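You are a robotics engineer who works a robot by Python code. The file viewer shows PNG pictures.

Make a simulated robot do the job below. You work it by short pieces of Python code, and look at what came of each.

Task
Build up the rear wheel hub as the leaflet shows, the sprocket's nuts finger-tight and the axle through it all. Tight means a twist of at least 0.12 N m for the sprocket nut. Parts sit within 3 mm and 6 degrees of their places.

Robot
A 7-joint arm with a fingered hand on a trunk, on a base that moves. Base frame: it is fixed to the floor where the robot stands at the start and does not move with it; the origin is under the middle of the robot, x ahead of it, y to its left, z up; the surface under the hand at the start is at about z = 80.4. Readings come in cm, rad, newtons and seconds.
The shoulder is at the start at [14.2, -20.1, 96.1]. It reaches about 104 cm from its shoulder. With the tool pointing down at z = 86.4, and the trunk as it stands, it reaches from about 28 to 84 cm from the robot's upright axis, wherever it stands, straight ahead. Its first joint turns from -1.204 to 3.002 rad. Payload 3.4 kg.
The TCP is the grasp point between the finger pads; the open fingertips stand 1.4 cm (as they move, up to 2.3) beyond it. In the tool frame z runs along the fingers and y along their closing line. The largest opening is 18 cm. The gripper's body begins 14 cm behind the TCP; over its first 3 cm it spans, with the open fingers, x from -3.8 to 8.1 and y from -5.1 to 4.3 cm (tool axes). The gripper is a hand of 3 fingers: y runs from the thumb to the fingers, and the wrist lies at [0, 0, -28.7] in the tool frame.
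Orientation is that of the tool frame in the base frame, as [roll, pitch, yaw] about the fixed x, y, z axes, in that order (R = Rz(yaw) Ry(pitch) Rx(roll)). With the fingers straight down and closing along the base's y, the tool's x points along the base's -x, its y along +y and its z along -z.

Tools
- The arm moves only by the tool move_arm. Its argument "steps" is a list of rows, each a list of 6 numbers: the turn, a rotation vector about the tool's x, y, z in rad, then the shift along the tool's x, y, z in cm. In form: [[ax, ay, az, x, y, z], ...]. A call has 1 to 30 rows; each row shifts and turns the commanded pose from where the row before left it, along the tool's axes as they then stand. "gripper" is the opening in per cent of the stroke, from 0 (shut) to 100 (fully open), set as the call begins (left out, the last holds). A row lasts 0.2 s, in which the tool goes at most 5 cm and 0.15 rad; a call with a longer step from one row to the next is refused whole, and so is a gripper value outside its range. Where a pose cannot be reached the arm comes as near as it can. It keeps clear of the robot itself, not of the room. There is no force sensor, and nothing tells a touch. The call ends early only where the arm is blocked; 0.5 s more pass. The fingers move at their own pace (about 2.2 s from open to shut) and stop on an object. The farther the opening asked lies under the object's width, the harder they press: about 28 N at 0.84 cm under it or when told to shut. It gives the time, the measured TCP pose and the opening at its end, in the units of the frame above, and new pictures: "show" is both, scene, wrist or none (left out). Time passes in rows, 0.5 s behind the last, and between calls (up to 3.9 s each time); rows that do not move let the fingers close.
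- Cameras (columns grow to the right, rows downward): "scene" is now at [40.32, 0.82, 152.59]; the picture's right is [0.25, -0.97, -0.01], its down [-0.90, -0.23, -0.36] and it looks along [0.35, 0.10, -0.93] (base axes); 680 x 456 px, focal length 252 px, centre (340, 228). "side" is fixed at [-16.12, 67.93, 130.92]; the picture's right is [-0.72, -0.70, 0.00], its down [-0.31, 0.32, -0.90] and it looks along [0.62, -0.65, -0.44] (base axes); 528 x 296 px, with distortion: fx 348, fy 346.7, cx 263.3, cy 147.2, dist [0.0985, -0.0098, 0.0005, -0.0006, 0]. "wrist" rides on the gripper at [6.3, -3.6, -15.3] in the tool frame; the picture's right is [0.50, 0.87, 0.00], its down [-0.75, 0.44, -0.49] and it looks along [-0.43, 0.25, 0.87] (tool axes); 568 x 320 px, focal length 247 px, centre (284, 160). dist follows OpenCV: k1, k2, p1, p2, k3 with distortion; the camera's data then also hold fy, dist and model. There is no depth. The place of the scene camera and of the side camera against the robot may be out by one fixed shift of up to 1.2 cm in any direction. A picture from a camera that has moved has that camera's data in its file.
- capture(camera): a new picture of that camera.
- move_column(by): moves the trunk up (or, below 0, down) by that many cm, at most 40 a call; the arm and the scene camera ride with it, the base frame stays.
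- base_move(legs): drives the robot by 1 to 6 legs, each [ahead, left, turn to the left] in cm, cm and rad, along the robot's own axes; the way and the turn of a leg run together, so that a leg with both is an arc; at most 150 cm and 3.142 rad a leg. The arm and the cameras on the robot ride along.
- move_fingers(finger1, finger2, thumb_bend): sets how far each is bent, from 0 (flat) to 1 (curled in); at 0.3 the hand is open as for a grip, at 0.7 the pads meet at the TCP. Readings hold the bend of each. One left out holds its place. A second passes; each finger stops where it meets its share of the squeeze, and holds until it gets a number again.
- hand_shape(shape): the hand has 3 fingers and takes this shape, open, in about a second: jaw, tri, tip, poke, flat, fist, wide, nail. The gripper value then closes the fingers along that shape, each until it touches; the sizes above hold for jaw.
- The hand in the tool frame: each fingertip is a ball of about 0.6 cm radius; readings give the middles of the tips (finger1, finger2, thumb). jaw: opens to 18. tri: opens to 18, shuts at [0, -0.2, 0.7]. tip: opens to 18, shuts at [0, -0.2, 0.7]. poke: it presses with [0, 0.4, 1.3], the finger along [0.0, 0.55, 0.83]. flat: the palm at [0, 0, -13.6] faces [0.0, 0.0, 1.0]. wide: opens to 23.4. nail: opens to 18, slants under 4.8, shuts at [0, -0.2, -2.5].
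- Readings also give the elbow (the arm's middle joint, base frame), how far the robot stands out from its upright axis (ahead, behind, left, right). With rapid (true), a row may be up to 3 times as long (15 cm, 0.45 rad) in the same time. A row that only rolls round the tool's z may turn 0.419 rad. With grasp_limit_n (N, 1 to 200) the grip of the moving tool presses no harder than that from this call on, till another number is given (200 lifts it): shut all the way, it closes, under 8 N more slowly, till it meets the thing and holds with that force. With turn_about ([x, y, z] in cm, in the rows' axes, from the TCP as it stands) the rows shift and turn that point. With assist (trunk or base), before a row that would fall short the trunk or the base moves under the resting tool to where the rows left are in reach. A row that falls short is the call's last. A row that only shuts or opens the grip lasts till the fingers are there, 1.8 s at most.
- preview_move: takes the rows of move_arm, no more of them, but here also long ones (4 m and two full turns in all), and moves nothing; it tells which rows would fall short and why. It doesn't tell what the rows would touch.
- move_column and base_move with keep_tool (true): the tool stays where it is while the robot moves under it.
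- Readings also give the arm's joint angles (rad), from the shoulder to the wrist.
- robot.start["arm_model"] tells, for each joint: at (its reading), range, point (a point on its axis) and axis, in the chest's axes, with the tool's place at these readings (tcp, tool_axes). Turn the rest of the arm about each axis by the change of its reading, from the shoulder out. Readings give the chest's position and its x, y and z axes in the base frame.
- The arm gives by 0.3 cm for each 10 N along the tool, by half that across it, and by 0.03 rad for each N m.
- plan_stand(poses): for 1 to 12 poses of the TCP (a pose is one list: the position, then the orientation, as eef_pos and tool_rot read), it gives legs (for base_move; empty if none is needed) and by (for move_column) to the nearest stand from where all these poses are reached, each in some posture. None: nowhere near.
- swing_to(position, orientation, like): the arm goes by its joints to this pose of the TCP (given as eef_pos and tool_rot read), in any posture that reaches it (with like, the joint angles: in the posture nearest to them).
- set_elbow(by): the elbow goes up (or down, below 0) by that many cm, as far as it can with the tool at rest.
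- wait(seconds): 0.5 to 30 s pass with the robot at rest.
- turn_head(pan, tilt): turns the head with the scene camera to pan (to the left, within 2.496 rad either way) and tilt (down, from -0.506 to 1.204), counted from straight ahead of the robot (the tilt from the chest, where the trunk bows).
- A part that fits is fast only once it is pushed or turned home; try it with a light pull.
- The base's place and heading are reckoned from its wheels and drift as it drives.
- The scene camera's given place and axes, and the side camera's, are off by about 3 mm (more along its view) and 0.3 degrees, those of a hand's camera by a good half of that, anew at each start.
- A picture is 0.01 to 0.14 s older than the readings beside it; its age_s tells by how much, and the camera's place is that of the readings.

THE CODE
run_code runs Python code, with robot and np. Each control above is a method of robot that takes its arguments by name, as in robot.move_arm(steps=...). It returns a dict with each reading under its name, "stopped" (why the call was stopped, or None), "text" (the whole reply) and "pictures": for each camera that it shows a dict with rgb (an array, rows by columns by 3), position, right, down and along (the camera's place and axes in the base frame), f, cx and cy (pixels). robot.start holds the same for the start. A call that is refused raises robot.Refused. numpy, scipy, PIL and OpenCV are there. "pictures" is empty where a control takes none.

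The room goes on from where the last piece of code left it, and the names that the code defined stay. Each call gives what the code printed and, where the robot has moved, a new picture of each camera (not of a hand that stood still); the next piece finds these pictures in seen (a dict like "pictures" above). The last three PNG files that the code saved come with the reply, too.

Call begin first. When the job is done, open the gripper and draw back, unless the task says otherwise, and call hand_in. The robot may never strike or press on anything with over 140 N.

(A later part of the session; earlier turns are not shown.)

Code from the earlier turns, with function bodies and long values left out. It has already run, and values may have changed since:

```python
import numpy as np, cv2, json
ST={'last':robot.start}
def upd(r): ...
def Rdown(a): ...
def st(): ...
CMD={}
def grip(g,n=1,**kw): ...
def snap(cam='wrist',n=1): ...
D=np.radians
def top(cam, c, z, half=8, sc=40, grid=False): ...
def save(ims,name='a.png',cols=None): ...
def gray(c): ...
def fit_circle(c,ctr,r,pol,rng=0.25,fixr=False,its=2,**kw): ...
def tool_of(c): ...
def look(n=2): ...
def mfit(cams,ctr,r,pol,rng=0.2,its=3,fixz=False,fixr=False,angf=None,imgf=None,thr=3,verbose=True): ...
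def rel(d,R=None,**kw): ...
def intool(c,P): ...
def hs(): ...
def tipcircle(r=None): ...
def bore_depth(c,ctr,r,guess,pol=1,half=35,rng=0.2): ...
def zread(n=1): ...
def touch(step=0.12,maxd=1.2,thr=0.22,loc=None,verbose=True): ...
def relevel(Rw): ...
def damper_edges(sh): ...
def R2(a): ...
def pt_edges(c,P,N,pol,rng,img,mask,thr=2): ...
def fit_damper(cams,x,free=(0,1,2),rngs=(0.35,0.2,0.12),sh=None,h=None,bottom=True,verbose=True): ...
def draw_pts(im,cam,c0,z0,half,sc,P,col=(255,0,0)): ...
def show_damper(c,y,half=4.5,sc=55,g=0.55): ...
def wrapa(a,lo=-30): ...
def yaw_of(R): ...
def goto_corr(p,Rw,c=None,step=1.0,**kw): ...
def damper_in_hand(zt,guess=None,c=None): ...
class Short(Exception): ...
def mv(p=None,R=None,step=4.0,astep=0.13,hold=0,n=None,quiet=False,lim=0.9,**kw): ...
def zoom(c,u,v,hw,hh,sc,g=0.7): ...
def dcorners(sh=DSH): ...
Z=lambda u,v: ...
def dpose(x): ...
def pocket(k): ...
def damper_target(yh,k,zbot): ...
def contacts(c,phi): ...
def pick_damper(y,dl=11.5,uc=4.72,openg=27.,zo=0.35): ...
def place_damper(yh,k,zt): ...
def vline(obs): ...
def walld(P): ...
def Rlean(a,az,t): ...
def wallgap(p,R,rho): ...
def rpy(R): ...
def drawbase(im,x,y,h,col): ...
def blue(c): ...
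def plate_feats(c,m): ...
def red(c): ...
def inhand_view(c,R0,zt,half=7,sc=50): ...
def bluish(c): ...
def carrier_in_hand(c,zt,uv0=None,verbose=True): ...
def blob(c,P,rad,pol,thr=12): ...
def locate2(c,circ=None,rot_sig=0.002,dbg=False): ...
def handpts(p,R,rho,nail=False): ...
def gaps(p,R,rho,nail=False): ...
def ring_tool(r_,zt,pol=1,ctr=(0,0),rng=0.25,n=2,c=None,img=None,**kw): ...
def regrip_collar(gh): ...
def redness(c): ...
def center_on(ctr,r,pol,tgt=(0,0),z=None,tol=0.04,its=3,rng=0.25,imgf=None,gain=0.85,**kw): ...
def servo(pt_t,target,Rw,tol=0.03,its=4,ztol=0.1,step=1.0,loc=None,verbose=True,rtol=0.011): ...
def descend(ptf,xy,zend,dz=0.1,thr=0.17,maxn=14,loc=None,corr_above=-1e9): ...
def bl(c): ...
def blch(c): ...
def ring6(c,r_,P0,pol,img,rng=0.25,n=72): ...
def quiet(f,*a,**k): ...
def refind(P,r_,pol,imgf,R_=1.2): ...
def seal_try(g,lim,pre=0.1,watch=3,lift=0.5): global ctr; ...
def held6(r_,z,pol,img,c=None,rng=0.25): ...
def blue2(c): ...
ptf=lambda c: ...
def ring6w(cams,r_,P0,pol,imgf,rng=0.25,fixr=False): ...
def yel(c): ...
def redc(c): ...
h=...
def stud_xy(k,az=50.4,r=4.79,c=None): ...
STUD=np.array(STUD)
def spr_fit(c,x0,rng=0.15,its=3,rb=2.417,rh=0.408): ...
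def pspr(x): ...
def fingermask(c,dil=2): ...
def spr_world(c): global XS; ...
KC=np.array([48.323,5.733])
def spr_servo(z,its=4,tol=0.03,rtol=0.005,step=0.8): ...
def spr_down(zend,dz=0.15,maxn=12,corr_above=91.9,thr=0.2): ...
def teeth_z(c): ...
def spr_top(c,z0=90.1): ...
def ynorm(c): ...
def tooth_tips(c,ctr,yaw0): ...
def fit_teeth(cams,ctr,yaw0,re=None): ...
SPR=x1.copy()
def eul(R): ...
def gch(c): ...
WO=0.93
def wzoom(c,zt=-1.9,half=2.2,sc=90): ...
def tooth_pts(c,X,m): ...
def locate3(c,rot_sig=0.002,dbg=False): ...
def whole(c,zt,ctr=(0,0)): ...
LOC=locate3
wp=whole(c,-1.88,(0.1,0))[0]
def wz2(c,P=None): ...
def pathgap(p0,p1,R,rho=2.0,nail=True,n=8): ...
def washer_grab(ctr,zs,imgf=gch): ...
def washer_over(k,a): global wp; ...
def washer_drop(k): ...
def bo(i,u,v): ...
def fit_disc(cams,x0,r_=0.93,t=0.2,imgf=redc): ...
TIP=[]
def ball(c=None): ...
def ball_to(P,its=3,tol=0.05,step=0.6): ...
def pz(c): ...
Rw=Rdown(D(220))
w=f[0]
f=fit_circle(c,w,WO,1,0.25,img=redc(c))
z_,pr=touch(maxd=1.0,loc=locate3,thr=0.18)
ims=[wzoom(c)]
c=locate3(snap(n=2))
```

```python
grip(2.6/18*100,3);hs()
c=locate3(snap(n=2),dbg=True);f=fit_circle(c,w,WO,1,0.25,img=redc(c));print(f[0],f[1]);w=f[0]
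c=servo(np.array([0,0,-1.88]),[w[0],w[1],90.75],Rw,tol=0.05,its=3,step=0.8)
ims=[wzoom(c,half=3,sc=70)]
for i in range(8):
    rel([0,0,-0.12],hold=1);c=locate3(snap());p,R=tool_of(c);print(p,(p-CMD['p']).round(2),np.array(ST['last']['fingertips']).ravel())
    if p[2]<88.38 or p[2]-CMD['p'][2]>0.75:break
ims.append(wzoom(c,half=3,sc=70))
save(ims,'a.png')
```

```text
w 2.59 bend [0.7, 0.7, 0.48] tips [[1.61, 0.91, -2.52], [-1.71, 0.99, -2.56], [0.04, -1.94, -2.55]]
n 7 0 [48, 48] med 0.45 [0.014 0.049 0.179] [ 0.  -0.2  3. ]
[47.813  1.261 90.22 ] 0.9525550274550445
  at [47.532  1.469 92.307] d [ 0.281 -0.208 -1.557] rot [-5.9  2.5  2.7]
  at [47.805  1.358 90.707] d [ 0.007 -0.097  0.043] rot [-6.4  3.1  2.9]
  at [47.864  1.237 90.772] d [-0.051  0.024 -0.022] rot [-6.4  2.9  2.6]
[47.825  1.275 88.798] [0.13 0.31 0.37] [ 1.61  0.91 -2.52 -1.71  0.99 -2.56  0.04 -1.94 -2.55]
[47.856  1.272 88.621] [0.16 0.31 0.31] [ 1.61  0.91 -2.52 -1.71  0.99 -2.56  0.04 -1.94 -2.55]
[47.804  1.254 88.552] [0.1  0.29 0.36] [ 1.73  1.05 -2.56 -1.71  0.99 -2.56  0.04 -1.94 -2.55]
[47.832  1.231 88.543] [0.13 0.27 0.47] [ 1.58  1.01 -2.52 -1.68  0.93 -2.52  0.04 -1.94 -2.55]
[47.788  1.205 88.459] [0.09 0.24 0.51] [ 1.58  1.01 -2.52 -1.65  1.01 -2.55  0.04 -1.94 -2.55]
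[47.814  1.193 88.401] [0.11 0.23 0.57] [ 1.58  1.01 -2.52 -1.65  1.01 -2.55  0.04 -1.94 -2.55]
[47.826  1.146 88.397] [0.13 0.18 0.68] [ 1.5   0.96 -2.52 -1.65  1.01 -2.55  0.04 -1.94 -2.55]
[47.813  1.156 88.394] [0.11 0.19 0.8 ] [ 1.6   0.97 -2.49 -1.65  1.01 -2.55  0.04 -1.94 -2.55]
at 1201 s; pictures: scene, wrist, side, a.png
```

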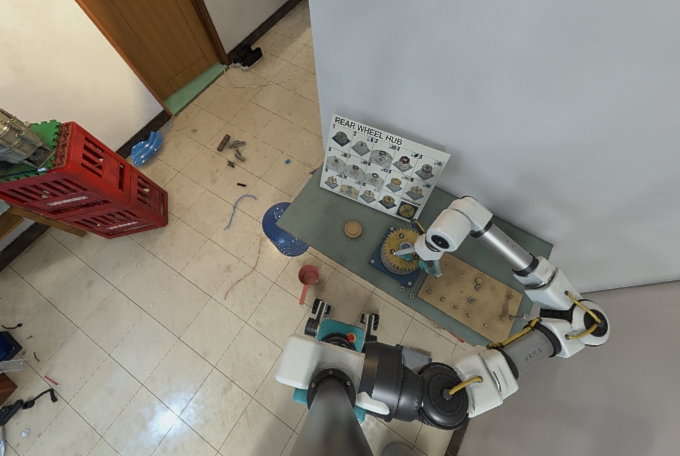

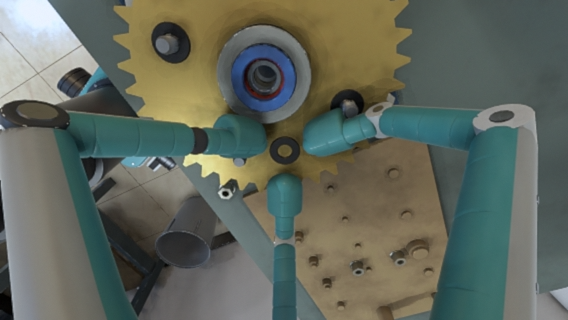

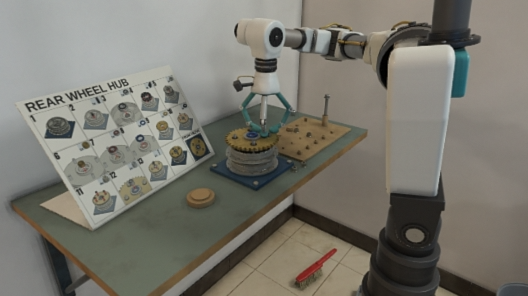

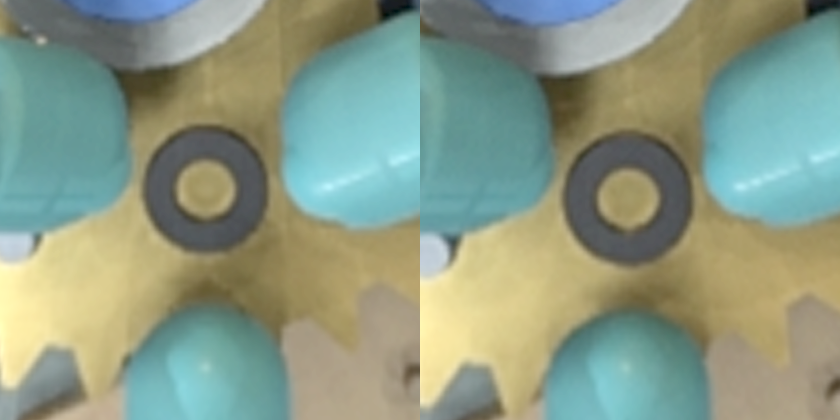

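```python
rel([0,0,0.25]);c=locate3(snap(n=2));print(tool_of(c)[0]);ims=[wzoom(c)];print(ring_tool(WO,-1.9,1,img=redc,c=c,thr=2)[:3])
grip(0,n=1,grasp_limit_n=5);hs();ims.append(wzoom(snap()))
save(ims,'b.png')
assert ST['last']['width']>1.0
rel([0,0,2.0],step=0.8,hold=1);hs();c=locate3(snap(n=2));ims.append(wzoom(c));save(ims,'b.png')
h=whole(c,-1.88,(0.05,-0.08));print(h,tool_of(c)[0]);wp=h[0]
assert h[3]>25 and 0.38<h[1]<0.47 and ST['last']['width']>1.0 and tool_of(c)[0][2]>89.85
c=servo(wp,np.r_[STUD[2][:2],91.85],Rw,tol=0.035,its=4,step=0.8);ims.append(wzoom(c));hs()
save(ims,'b.png')
c,l=descend(lambda c:wp,STUD[2][:2],91.52,dz=0.1,corr_above=91.4);hs()
save([wz2(c,STUD[2])],'a.png')
```

```text
[47.814  1.119 88.433]
(array([ 0.155, -0.137, -1.9  ]), np.float64(0.95), np.float64(0.007))
w 1.13 bend [0.72, 0.72, 0.48] tips [[1.11, 0.73, -2.48], [-1.17, 0.58, -2.48], [-0.01, -1.01, -2.59]]
w 1.08 bend [0.72, 0.72, 0.48] tips [[1.16, 0.7, -2.47], [-1.04, 0.68, -2.54], [0.04, -0.99, -2.58]]
(array([ 0.04 ,  0.052, -1.88 ]), np.float64(0.413), np.float64(0.011), 42) [47.742  1.199 90.241]
  at [47.802  1.193 92.123] d [-2.534  0.855 -0.273] rot [4.7 1.  1.6]
  at [45.352  2.023 91.752] d [-0.085  0.025  0.098] rot [-3.6 -4.2  2.5]
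  at [45.269  2.053 91.848] d [-0.002 -0.004  0.002] rot [-5. -5.  2.]
w 1.08 bend [0.72, 0.72, 0.48] tips [[1.05, 0.73, -2.5], [-1.04, 0.68, -2.54], [0.04, -0.99, -2.58]]
  P [45.265  2.053 91.847] d [ 0.002 -0.005] tcp 89.97 lag 0.0
  P [45.257  2.005 91.741] d [0.01  0.044] tcp 89.86 lag 0.0
  P [45.265  2.088 91.732] d [ 0.002 -0.04 ] tcp 89.85 lag 0.09
  P [45.327  2.088 91.572] d [-0.06  -0.039] tcp 89.69 lag 0.03
  P [45.337  2.067 91.539] d [-0.069 -0.018] tcp 89.66 lag 0.1
  P [45.201  2.036 91.397] d [0.066 0.013] tcp 89.52 lag 0.06
w 0.0 bend [0.75, 0.75, 0.5] tips [[0.46, 0.31, -2.5], [-0.54, 0.26, -2.41], [0.01, -0.55, -2.52]]
at 1210 s; pictures: scene, wrist, side, b.png, a.png
```

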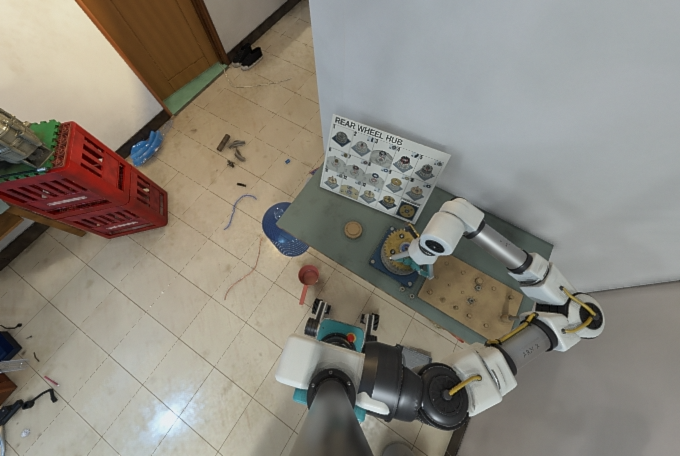

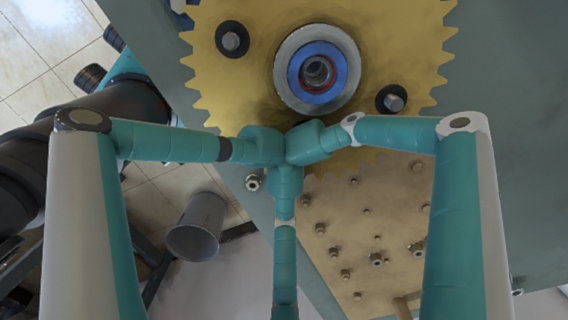

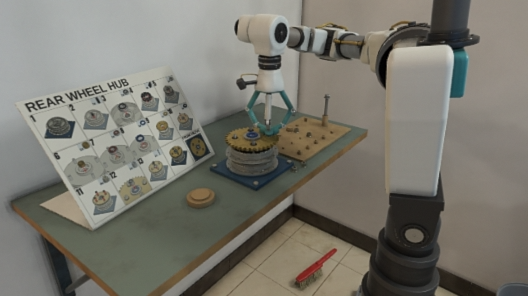

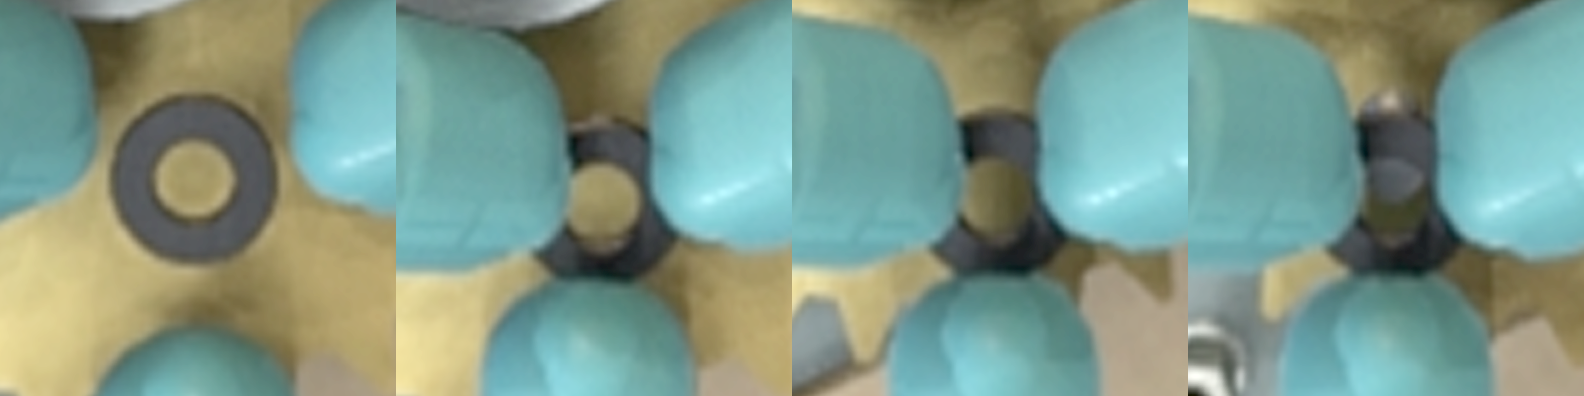

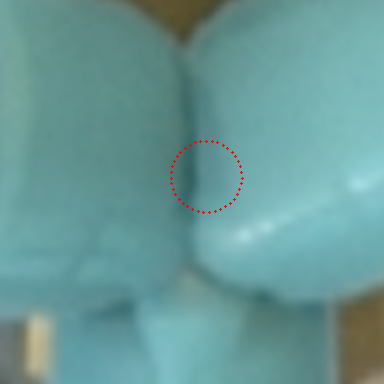

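```python
rel([0,0,0.8],step=0.8);grip(3.2/18*100,3);hs()
c=locate3(snap(n=3),dbg=True)
save([top(c,STUD[2],90.22,3,100,grid=False)],'a.png')
```

```text
w 3.08 bend [0.68, 0.68, 0.48] tips [[1.95, 1.21, -2.35], [-1.86, 1.17, -2.41], [-0.02, -2.2, -2.5]]
n 8 0 [44, 48] med 0.45 [-0.036  0.111  0.219] [ 0.3  0.2 -0.6]
at 1212 s; pictures: scene, wrist, side, a.png
```

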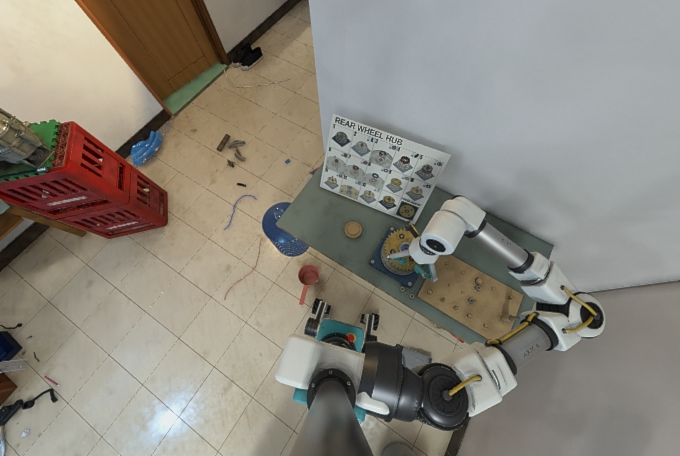

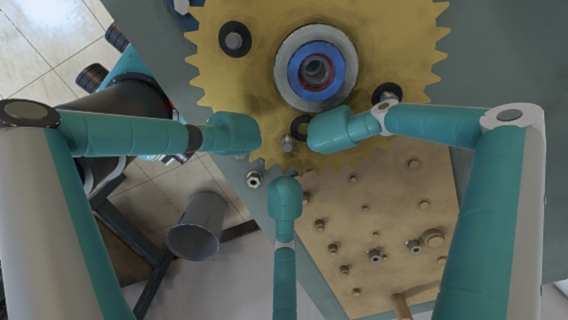

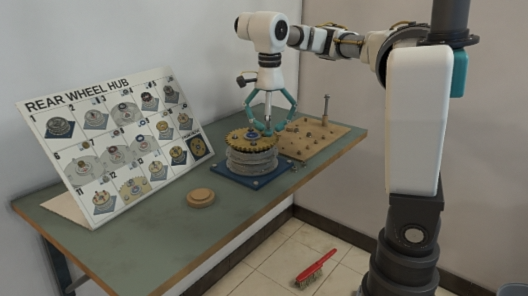

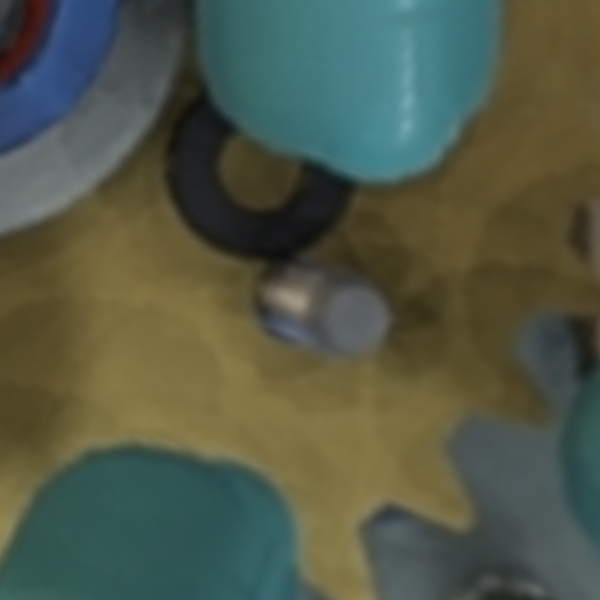

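```python
f=fit_circle(c,[46.6,2.43,90.22],WO,1,0.2,img=redc(c));print(f[0],f[1]);w=f[0]
mv([46.6,2.2,98],step=3);mv([46.6,2.2,98],Rdown(D(60)),astep=0.15)
upd(robot.hand_shape(shape='poke'));hs();TIP.clear()
def ball(c=None):
    c=c or LOC(snap());p,R=tool_of(c);TIP.append(ST['last']['fingertips'][2]);return p+R@np.mean(TIP[-6:],0),c
mv([46.6,2.3,94],step=2,hold=2)
b,c=ball_to([w[0],w[1],92.2],2,step=1.0)
b,c=ball_to([w[0],w[1],91.2],3)
for i in range(6):
    rel([0,0,-0.12],hold=1);b,c=ball();print(b,(tool_of(c)[0]-CMD['p']).round(2))
    if b[2]<90.86:break
save([top(c,STUD[2],90.22,3,100,grid=False)],'a.png')
```

```text
[46.612  2.435 90.22 ] 0.9582294202599251
mv err [0.22 0.18 0.2 ] [ 0.003 -0.003 -0.003]
w 0.0 bend [0.74, 0.75, 0.7] tips [[1.21, 0.8, -4.06], [-1.08, 0.69, -4.19], [0.02, 0.12, 0.83]]
ball [46.619  2.421 92.22 ]
ball [46.659  2.448 91.205]
[46.602  2.487 91.12 ] [0.07 0.27 0.32]
[46.594  2.584 90.864] [0.07 0.36 0.18]
[46.594  2.514 90.817] [0.07 0.29 0.25]
at 1225 s; pictures: scene, wrist, side, a.png
```

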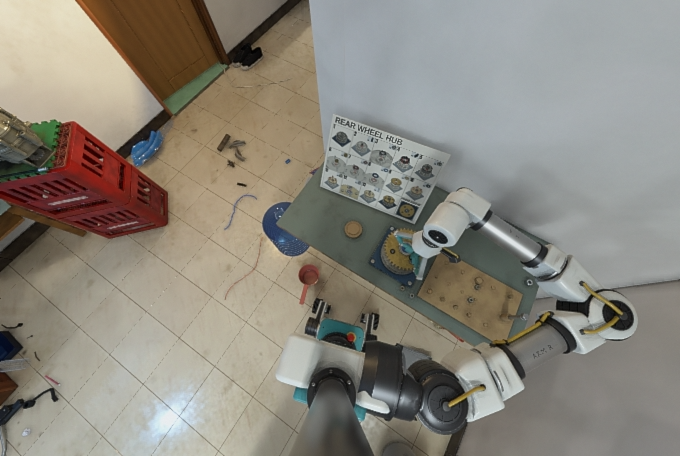

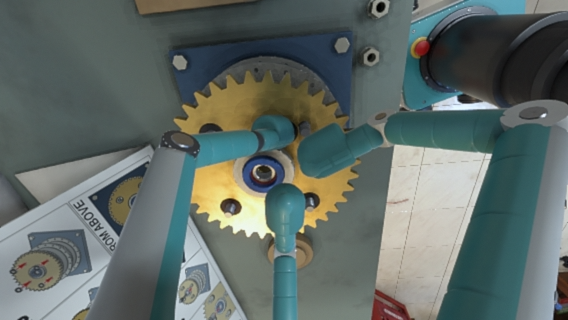

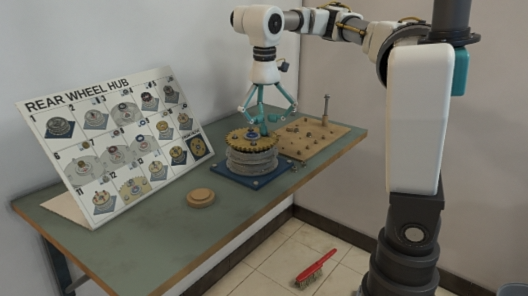

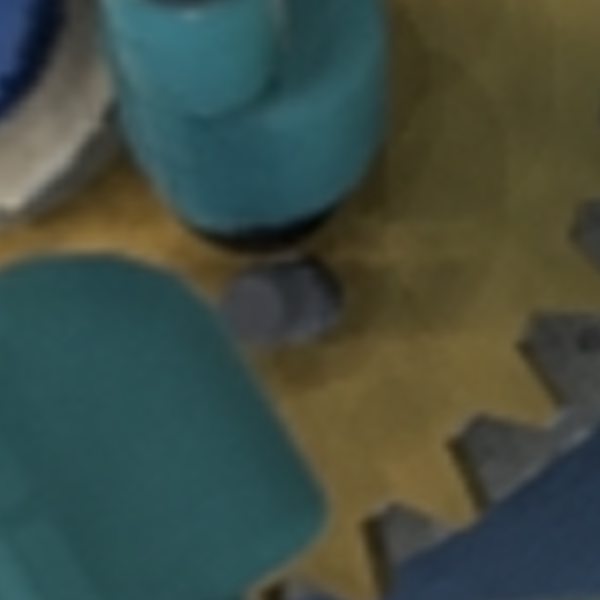

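```python
rel([0,0,-0.12],hold=1);b,c=ball();print(b)
tg=np.array([48.7,1.1]);d=(tg-b[:2])/5
for i in range(5):
    rel(np.r_[d,0],step=0.3,hold=1);b,c=ball();print(b,(tool_of(c)[0]-CMD['p']).round(2))
rel([0,0,1.5],step=0.5);mv([48.6,0.9,99],step=3)
upd(robot.hand_shape(shape='nail'));grip(2.8/18*100,6,grasp_limit_n=5);hs()
Rw=Rdown(D(5+120));mv([48.6,0.9,91.5],Rw,step=2.5,hold=2)
c=locate3(snap(n=3),dbg=True)
save([top(c,[48.3,2],90.22,4,80,grid=True)],'a.png')
```

```text
[46.641  2.509 90.804]
[46.977  2.269 90.793] [0.03 0.33 0.35]
[47.422  1.954 90.819] [0.05 0.31 0.37]
[47.822  1.797 90.851] [0.01 0.43 0.39]
[48.201  1.465 90.902] [-0.02  0.37  0.45]
[48.623  1.147 90.833] [-0.04  0.34  0.39]
mv err [0.01 0.29 0.14] [ 0.003  0.    -0.003]
w 2.77 bend [0.69, 0.7, 0.48] tips [[1.86, 0.99, -2.51], [-1.76, 1.01, -2.5], [-0.02, -2.06, -2.48]]
mv err [0.24 0.24 0.13] [-0.001  0.003 -0.001]
n 23 0 [27, 28] med 0.56 [-0.082  0.018  0.126] [ 0.5  1.1 -1.2]
at 1240 s; pictures: scene, wrist, side, a.png
```

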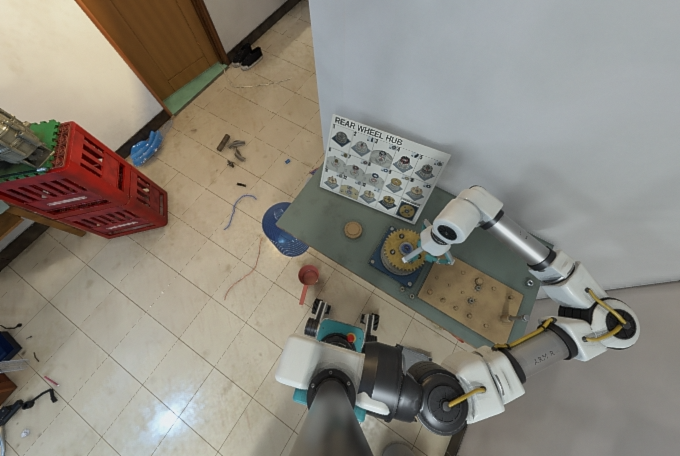

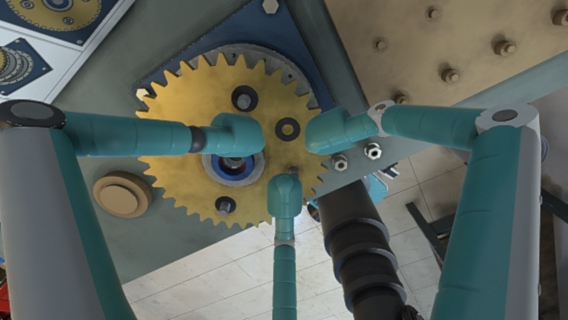

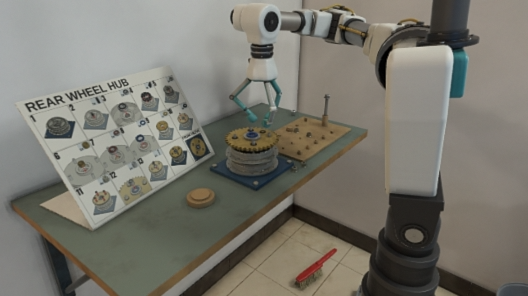

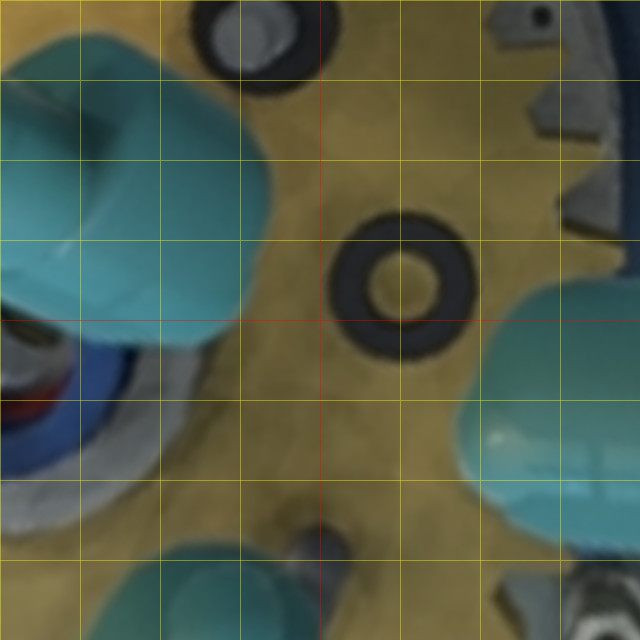

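```python
f=fit_circle(c,[48.72,0.96,90.22],WO,1,0.2,img=redc(c));print(f[0],f[1]);w=f[0]
Rw=Rdown(D(155));grip(2.5/18*100,3);mv([48.6,0.8,90.5],Rw,step=1.5,hold=2)
c=servo(np.array([0,0,-1.88]),[w[0],w[1],90.65],Rw,tol=0.04,its=4,step=0.8,rtol=0.005)
def down_to(zc,pre=0.2,step=0.12,n=10):
    lag=[]
    for i in range(n):
        c=LOC(snap());p,R=tool_of(c);lag.append(p[2]-CMD['p'][2]);print(p,round(lag[-1]-min(lag),2))
        if (p[2]<zc+0.07 and lag[-1]-np.median(lag[:3])>pre) or lag[-1]-min(lag)>0.6:break
        rel([0,0,-step],hold=1)
    return c
c=down_to(88.35,0.18)
ims=[wzoom(c)];print(ring_tool(WO,-1.9,1,img=redc,c=c,thr=2)[:3],tipcircle())
grip(0,n=1,grasp_limit_n=5);hs();print(tipcircle());ims.append(wzoom(snap()))
save(ims,'b.png')
```

```text
[48.712  0.963 90.22 ] 0.9427519632753668
mv err [0.12 0.24 0.25] [-0.    -0.004 -0.005]
  at [48.641  1.084 92.709] d [ 0.071 -0.121 -2.059] rot [1.1 3.3 4.6]
  at [48.732  0.931 90.75 ] d [-0.019  0.031 -0.1  ] rot [-0.5  2.1  3.6]
  at [48.719  0.988 90.559] d [-0.007 -0.026  0.091] rot [-1.2  3.3  3.3]
[48.724  0.987 88.686] 0.0
[48.785  0.978 88.552] 0.0
[48.781  0.938 88.433] 0.0
[48.736  0.972 88.367] 0.06
[48.766  0.997 88.308] 0.12
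[48.773  1.    88.313] 0.24
(array([-0.04,  0.06, -1.9 ]), np.float64(0.95), np.float64(0.007)) (array([ 0.001,  0.022, -2.533]), 1.8817712548366399)
w 1.35 bend [0.72, 0.72, 0.48] tips [[1.17, 0.62, -2.51], [-1.18, 0.65, -2.5], [-0.01, -1.0, -2.69]]
(array([-0.01 ,  0.24 , -2.567]), 1.2397860720325178)
at 1249 s; pictures: scene, wrist, side, b.png
```

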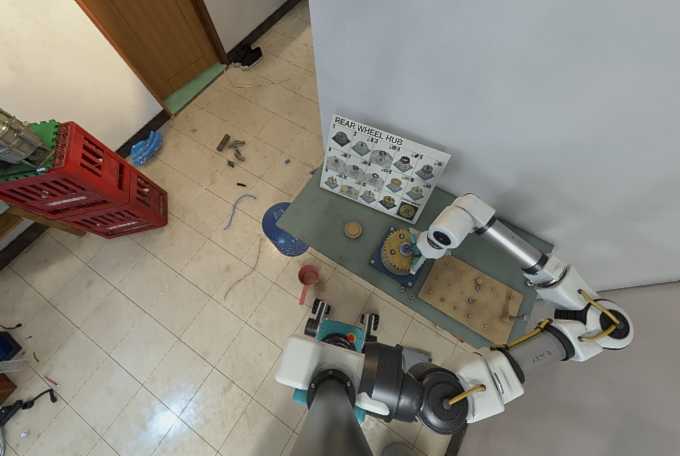

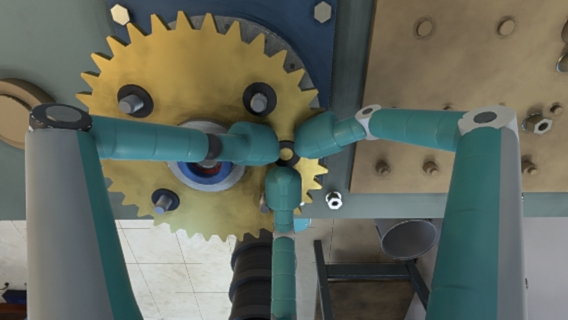

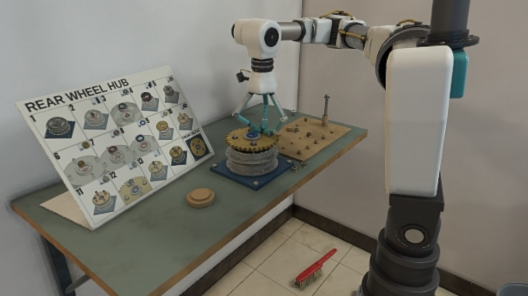

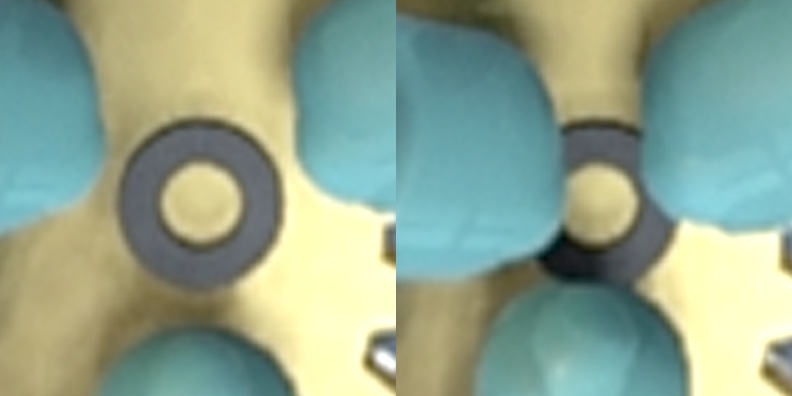

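```python
rel([0,0,2.0],step=0.8,hold=0);hs();c=locate3(snap(n=1));ims=[wz2(c)]
h=whole(c,-1.88,(0.05,0.0));print(h,tool_of(c)[0]);wp=h[0]
assert h[3]>20 and 0.38<h[1]<0.47 and ST['last']['width']>1.0 and tool_of(c)[0][2]>89.8
c=servo(wp,np.r_[STUD[2][:2],91.85],Rw,tol=0.045,its=3,step=1.0);ims.append(wz2(c,STUD[2]));hs()
for i in range(10):
    p,R=tool_of(c);P=p+R@wp;d=np.r_[STUD[2][:2]-P[:2],0];wd=ST['last']['width'];print(P,d[:2],wd)
    if P[2]<91.05 or wd<0.9:break
    near=91.4<P[2]<91.62 and np.linalg.norm(d)>0.075
    rel(np.clip(d*0.7,-0.08,0.08)*(P[2]>91.25)+[0,0,0 if near else -0.15],hold=1);c=locate3(snap());ims.append(wz2(c,STUD[2]))
grip(2.5/18*100,3);c=locate3(snap(n=2));ims.append(wz2(c,STUD[2]))
save([cv2.resize(i,None,fx=0.7,fy=0.7) for i in ims],'a.png',cols=5)
```

```text
w 1.36 bend [0.72, 0.72, 0.48] tips [[1.17, 0.62, -2.51], [-1.18, 0.65, -2.5], [-0.01, -1.08, -2.54]]
(array([-0.016,  0.008, -1.88 ]), np.float64(0.413), np.float64(0.006), 40) [48.691  0.912 90.134]
  at [48.664  0.911 92.018] d [-3.397  1.137 -0.168] rot [-0.3  2.   4.1]
  at [45.404  2.021 91.874] d [-0.137  0.027 -0.024] rot [ 1.2  3.5 -3.3]
  at [45.301  2.06  91.841] d [-0.034 -0.012  0.009] rot [ 0.8  2.7 -3.2]
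w 1.36 bend [0.72, 0.72, 0.48] tips [[1.17, 0.62, -2.51], [-1.18, 0.65, -2.5], [-0.01, -1.08, -2.54]]
[45.301  2.06  91.841] [-0.034 -0.012] 1.36
[45.248  2.095 91.747] [ 0.019 -0.047] 1.36
[45.237  2.054 91.555] [ 0.031 -0.006] 1.36
[45.323  2.053 91.438] [-0.056 -0.004] 1.35
[45.278  2.003 91.315] [-0.011  0.045] 1.35
[45.214  2.005 91.124] [0.053 0.043] 1.35
[45.224  2.02  90.884] [0.043 0.029] 1.23
at 1257 s; pictures: scene, wrist, side, a.png
```

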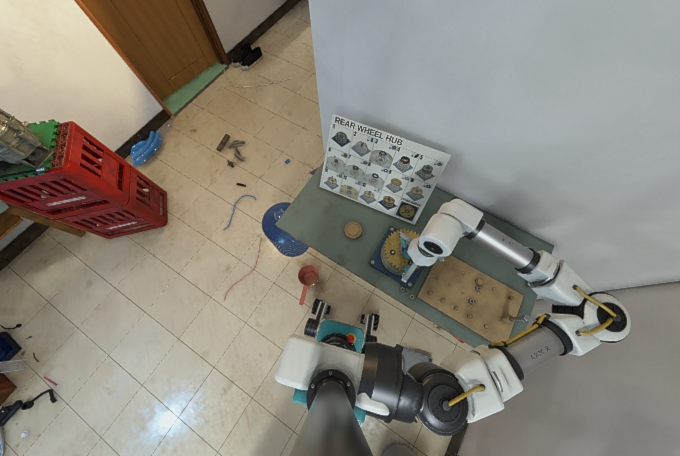

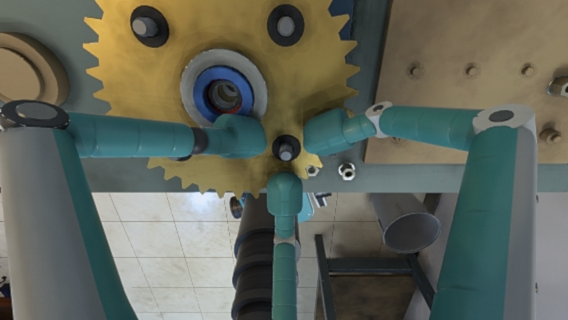

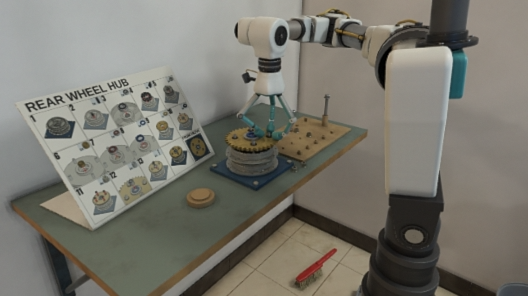

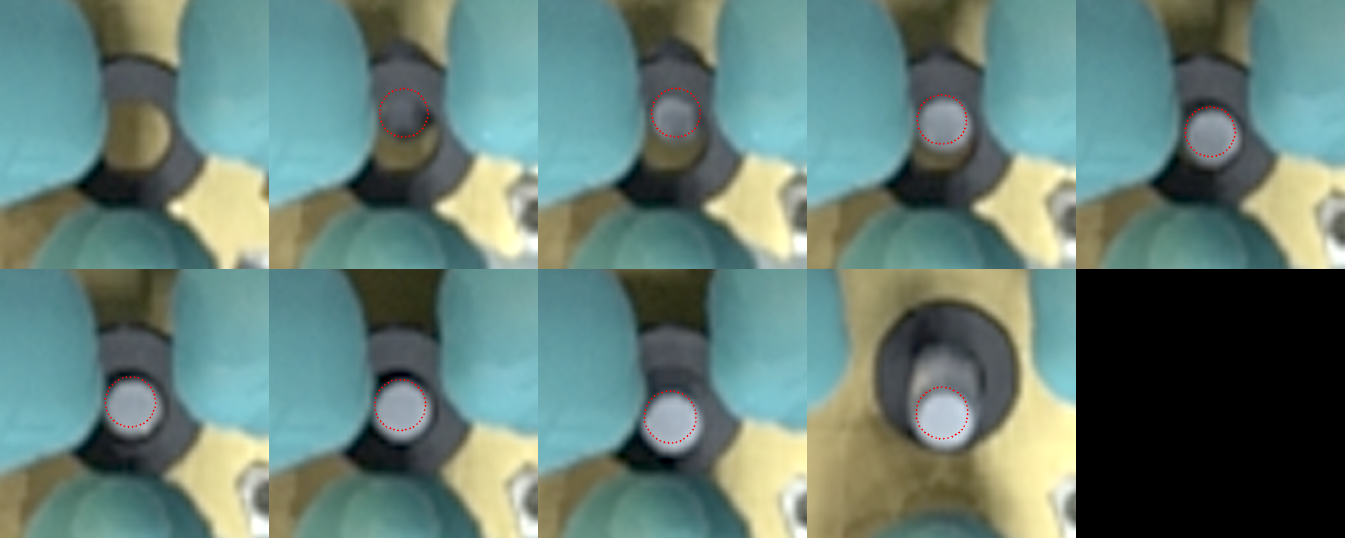

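```python
rel([0,0,2.5],step=0.8);mv([48.3,5.6,98],step=3)
upd(robot.hand_shape(shape='tri'))
V10=[]
for a in (150,60,240):
    mv([48.3,5.6,93.8],Rdown(D(a)),hold=2,astep=0.15,quiet=True);V10.append(locate3(snap(n=3),dbg=True))
for k in range(4):
    x=mfit(V10,np.r_[STUD[k][:2],90.25],WO,1,0.2,imgf=redc,verbose=False);print(k,x,(x[:2]-STUD[k][:2]).round(2))
for k in range(4):
    x=mfit(V10,STUD[k],0.3,-1,0.07,imgf=gray,thr=1.5,verbose=False);print(k,x,(x[:2]-STUD[k][:2]).round(2))
fit_teeth(V10,SPR[:3],SPR[5],re=SPR[6])
save([top(c,KC,90.25,6,42) for c in V10],'a.png')
```

```text
mv err [0.14 0.17 0.31] [-0.003 -0.002 -0.003]
n 34 1 [47, 48] med 0.44 [-0.029  0.02   0.118] [ 0.9  0.  -2.1]
n 36 1 [48, 48] med 0.4 [-0.036  0.111  0.071] [-0.4  0.5 -0.8]
n 35 1 [43, 48] med 0.55 [-0.049  0.114  0.111] [ 0.5 -0.  -1.8]
0 [51.355  9.453 90.29   0.93 ] [-0.03  0.03]
1 [44.623  8.822 90.299  0.93 ] [-0.01  0.04]
2 [45.245  2.006 90.295  0.933] [-0.02 -0.04]
3 [52.027  2.692 90.282  0.932] [0.01 0.02]
0 [51.376  9.402 91.434  0.313] [-0.   -0.02]
1 [44.645  8.772 91.413  0.299] [ 0.01 -0.01]
2 [45.284  2.058 91.406  0.296] [0.02 0.01]
3 [52.021  2.683 91.428  0.31 ] [0.01 0.01]
[48.31   5.778 90.131] tilt [ 0.12 -0.01] yaw 5.73 re 7.186 [34, 36, 36] 0.14
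at 1270 s; pictures: scene, wrist, side, a.png
```

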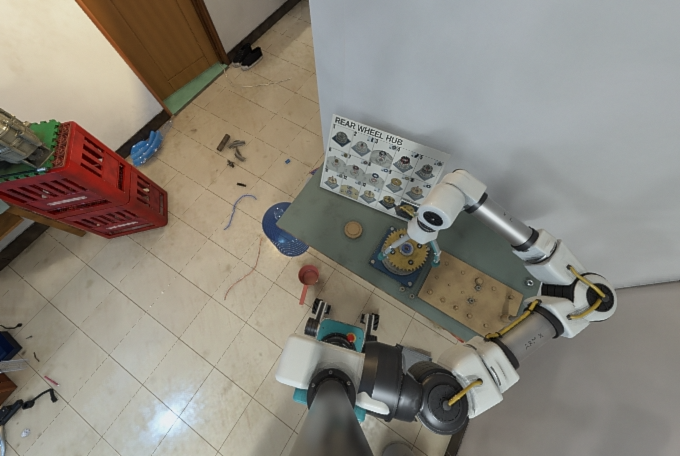

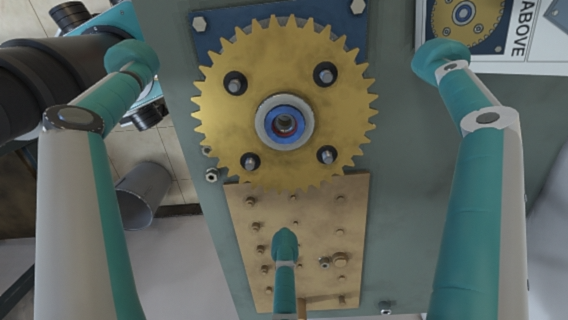

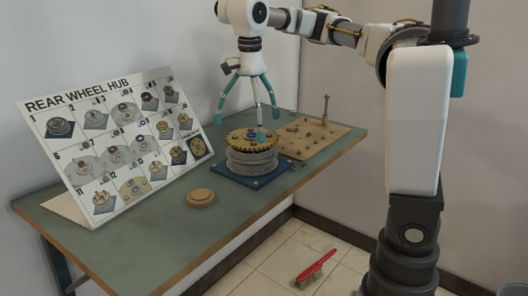

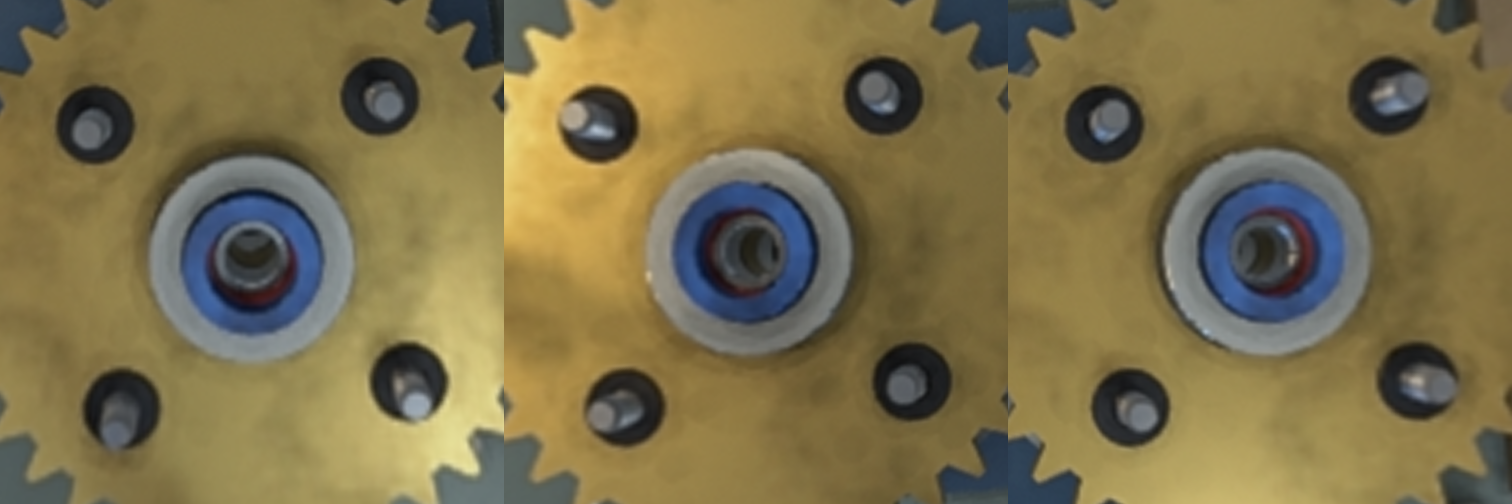

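```python
grip(6/18*100,4)
Rw=Rdown(D(0));print(gaps([53,12,95],Rw,3.6))
mv([48.3,5.6,97],Rdown(D(120)),astep=0.15,quiet=True);mv([53,12,96],Rw,astep=0.15,quiet=True,hold=2)
c=look(4)
save([cv2.resize(c['rgb'][::-1,::-1],None,fx=2.6,fy=2.6,interpolation=cv2.INTER_CUBIC)],'a.png')
```

```text
{'leaf': np.float64(10.9), 'wall': np.float64(23.8), 'axle': np.float64(38.1)}
at 1280 s; pictures: scene, wrist, side, a.png
```

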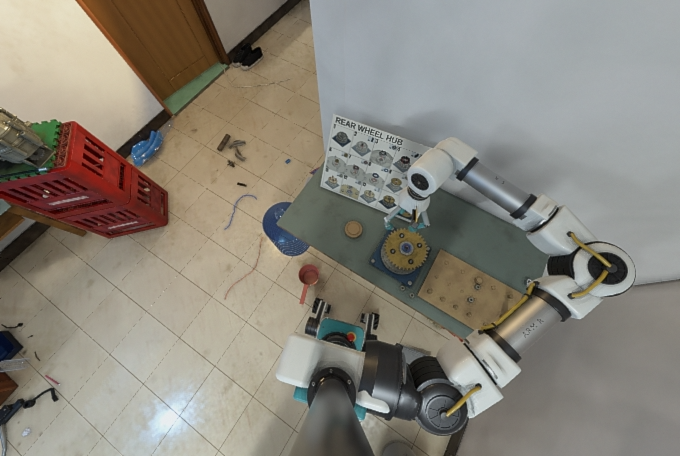

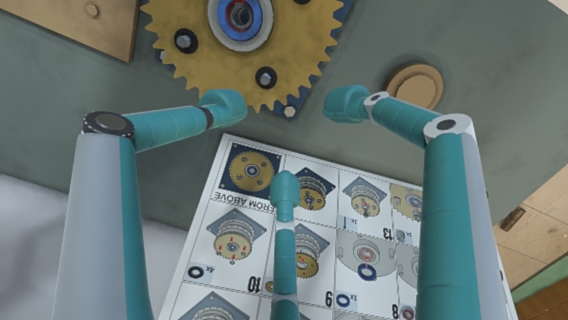

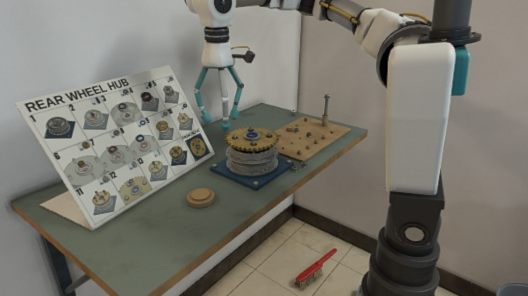

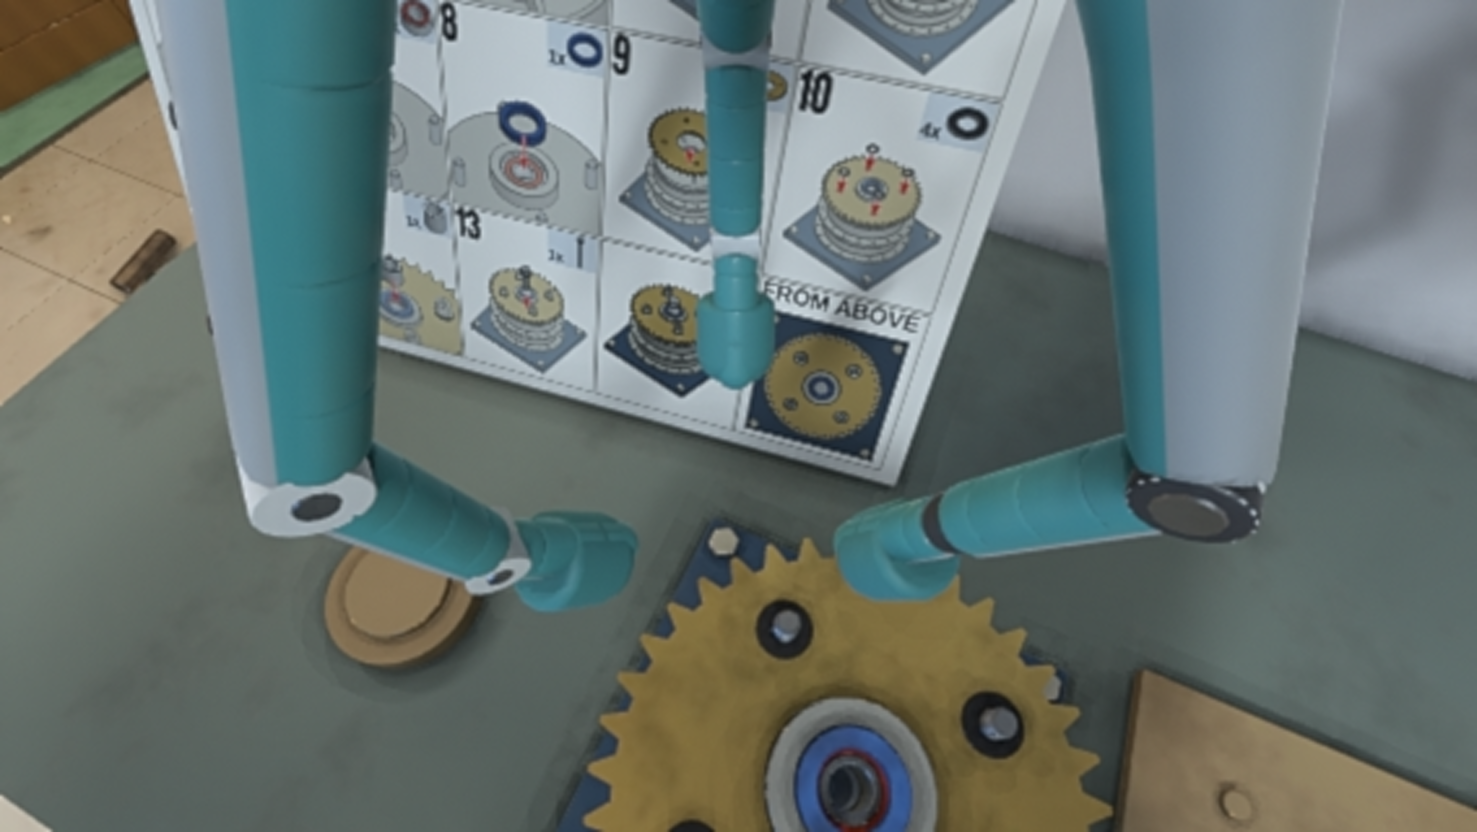

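```python
Rw=Rdown(D(10));print(gaps([53,28,90],Rw,3.6),pathgap([53,12,96],[53,28,96],Rw,3.6,False))
mv([52,28,96],Rw,quiet=True);mv([53,29,90],Rw,quiet=True,hold=2)
c=look(4)
save([cv2.resize(c['rgb'][::-1,::-1],None,fx=2.6,fy=2.6,interpolation=cv2.INTER_CUBIC)],'a.png')
```

```text
{'leaf': np.float64(5.4), 'wall': np.float64(22.9), 'axle': np.float64(53.5)} {'leaf': 8.5, 'wall': 22.9, 'axle': 38.6}
at 1282 s; pictures: scene, wrist, side, a.png
```

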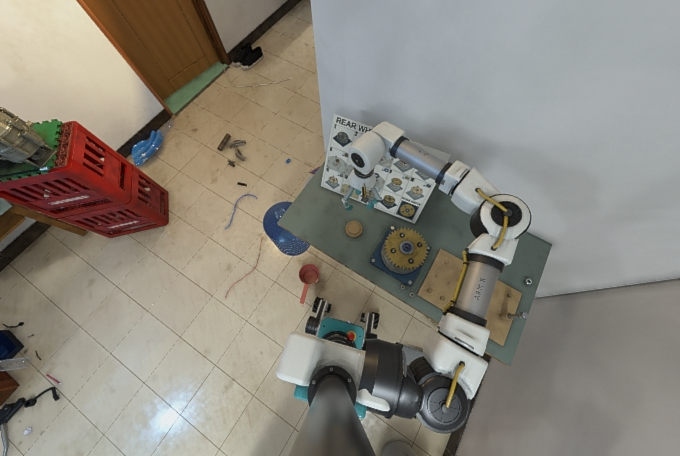

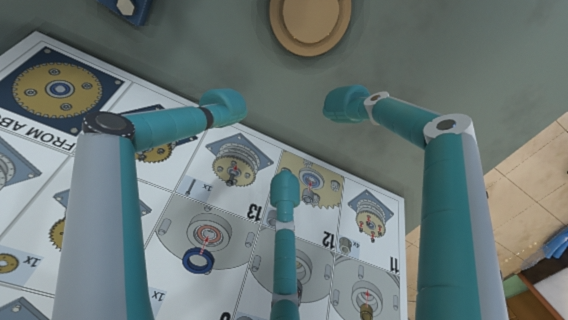

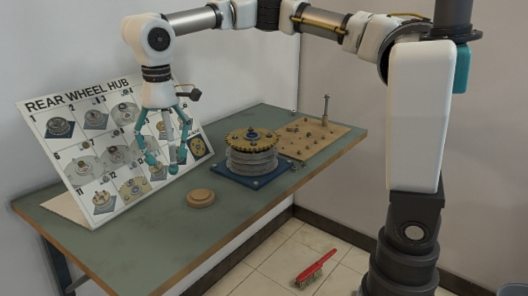

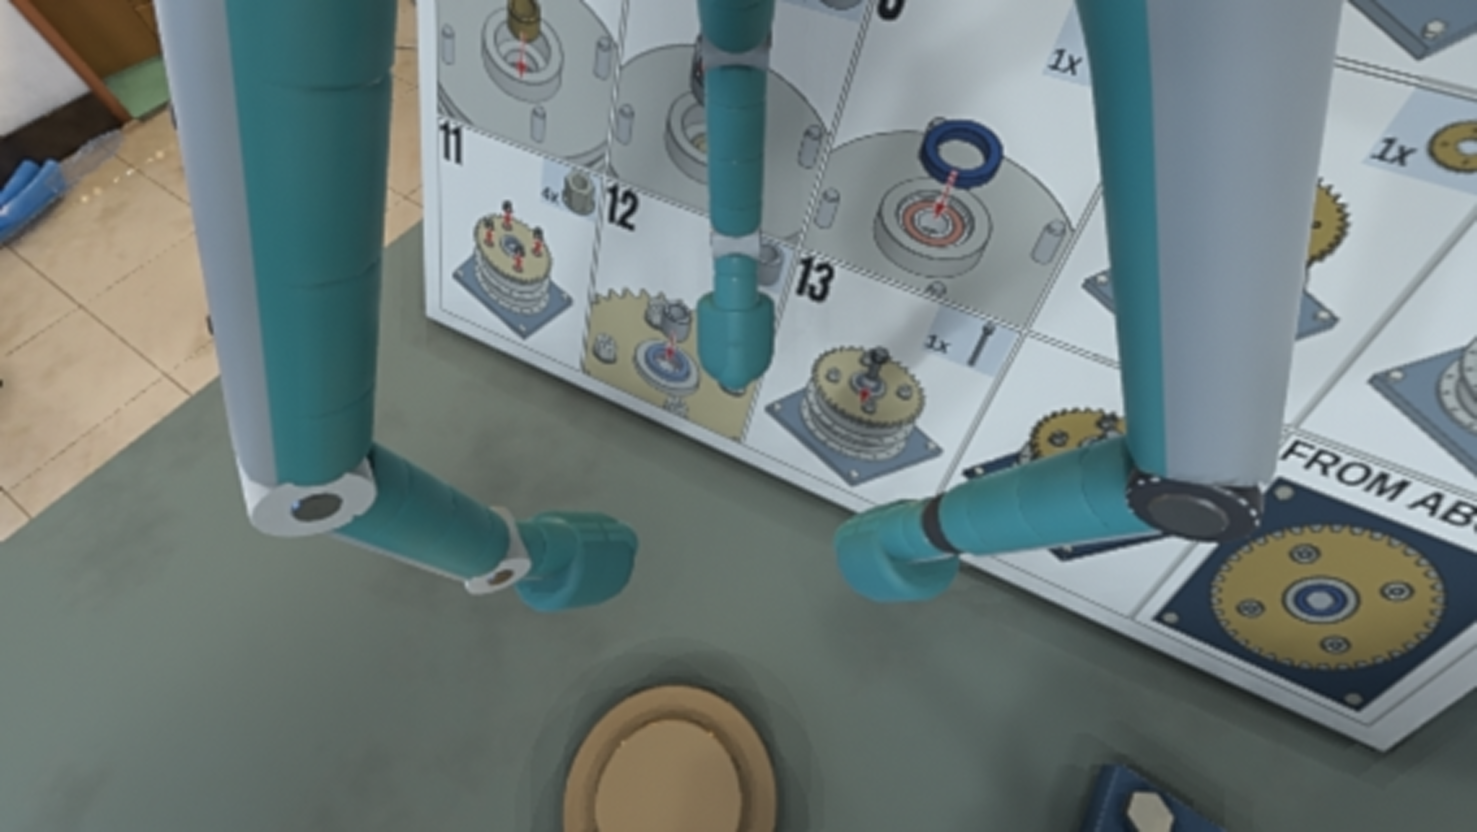

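```python
im=c['rgb'][::-1,::-1]
save([cv2.resize(im[55:135,165:310],None,fx=9,fy=9,interpolation=cv2.INTER_LANCZOS4)],'b.png')
mv([50,27,97],quiet=True);mv([42,0,97],Rdown(D(100)),astep=0.15,quiet=True)
grip(4/18*100,4)
NV=[]
for p,a in (([38.5,-5.6,86],100),([38.5,-5.6,86],10),([38.0,-5.6,86],190)):
    mv([p[0],p[1],94] if not NV else CMD['p'],quiet=True)
    mv(p,Rdown(D(a)) if not NV else None,quiet=True,hold=2)
    NV.append(look(3));st();print(ST['last']['elbow'])
    break
save([top(NV[0],[38.6,-4],81.3,4.5,80,grid=True)],'a.png')
```

```text
t 1290.3 pos [38.68, -5.4, 86.15] rot [-3.138, 0.003, -1.404] w 3.89 tri q [1.822, 1.229, -1.669, 2.482, -1.534, 1.553, 1.48] trunk [-25.5, 28.7]
[44.55, -40.15, 115.92]
at 1290 s; pictures: scene, wrist, side, b.png, a.png
```

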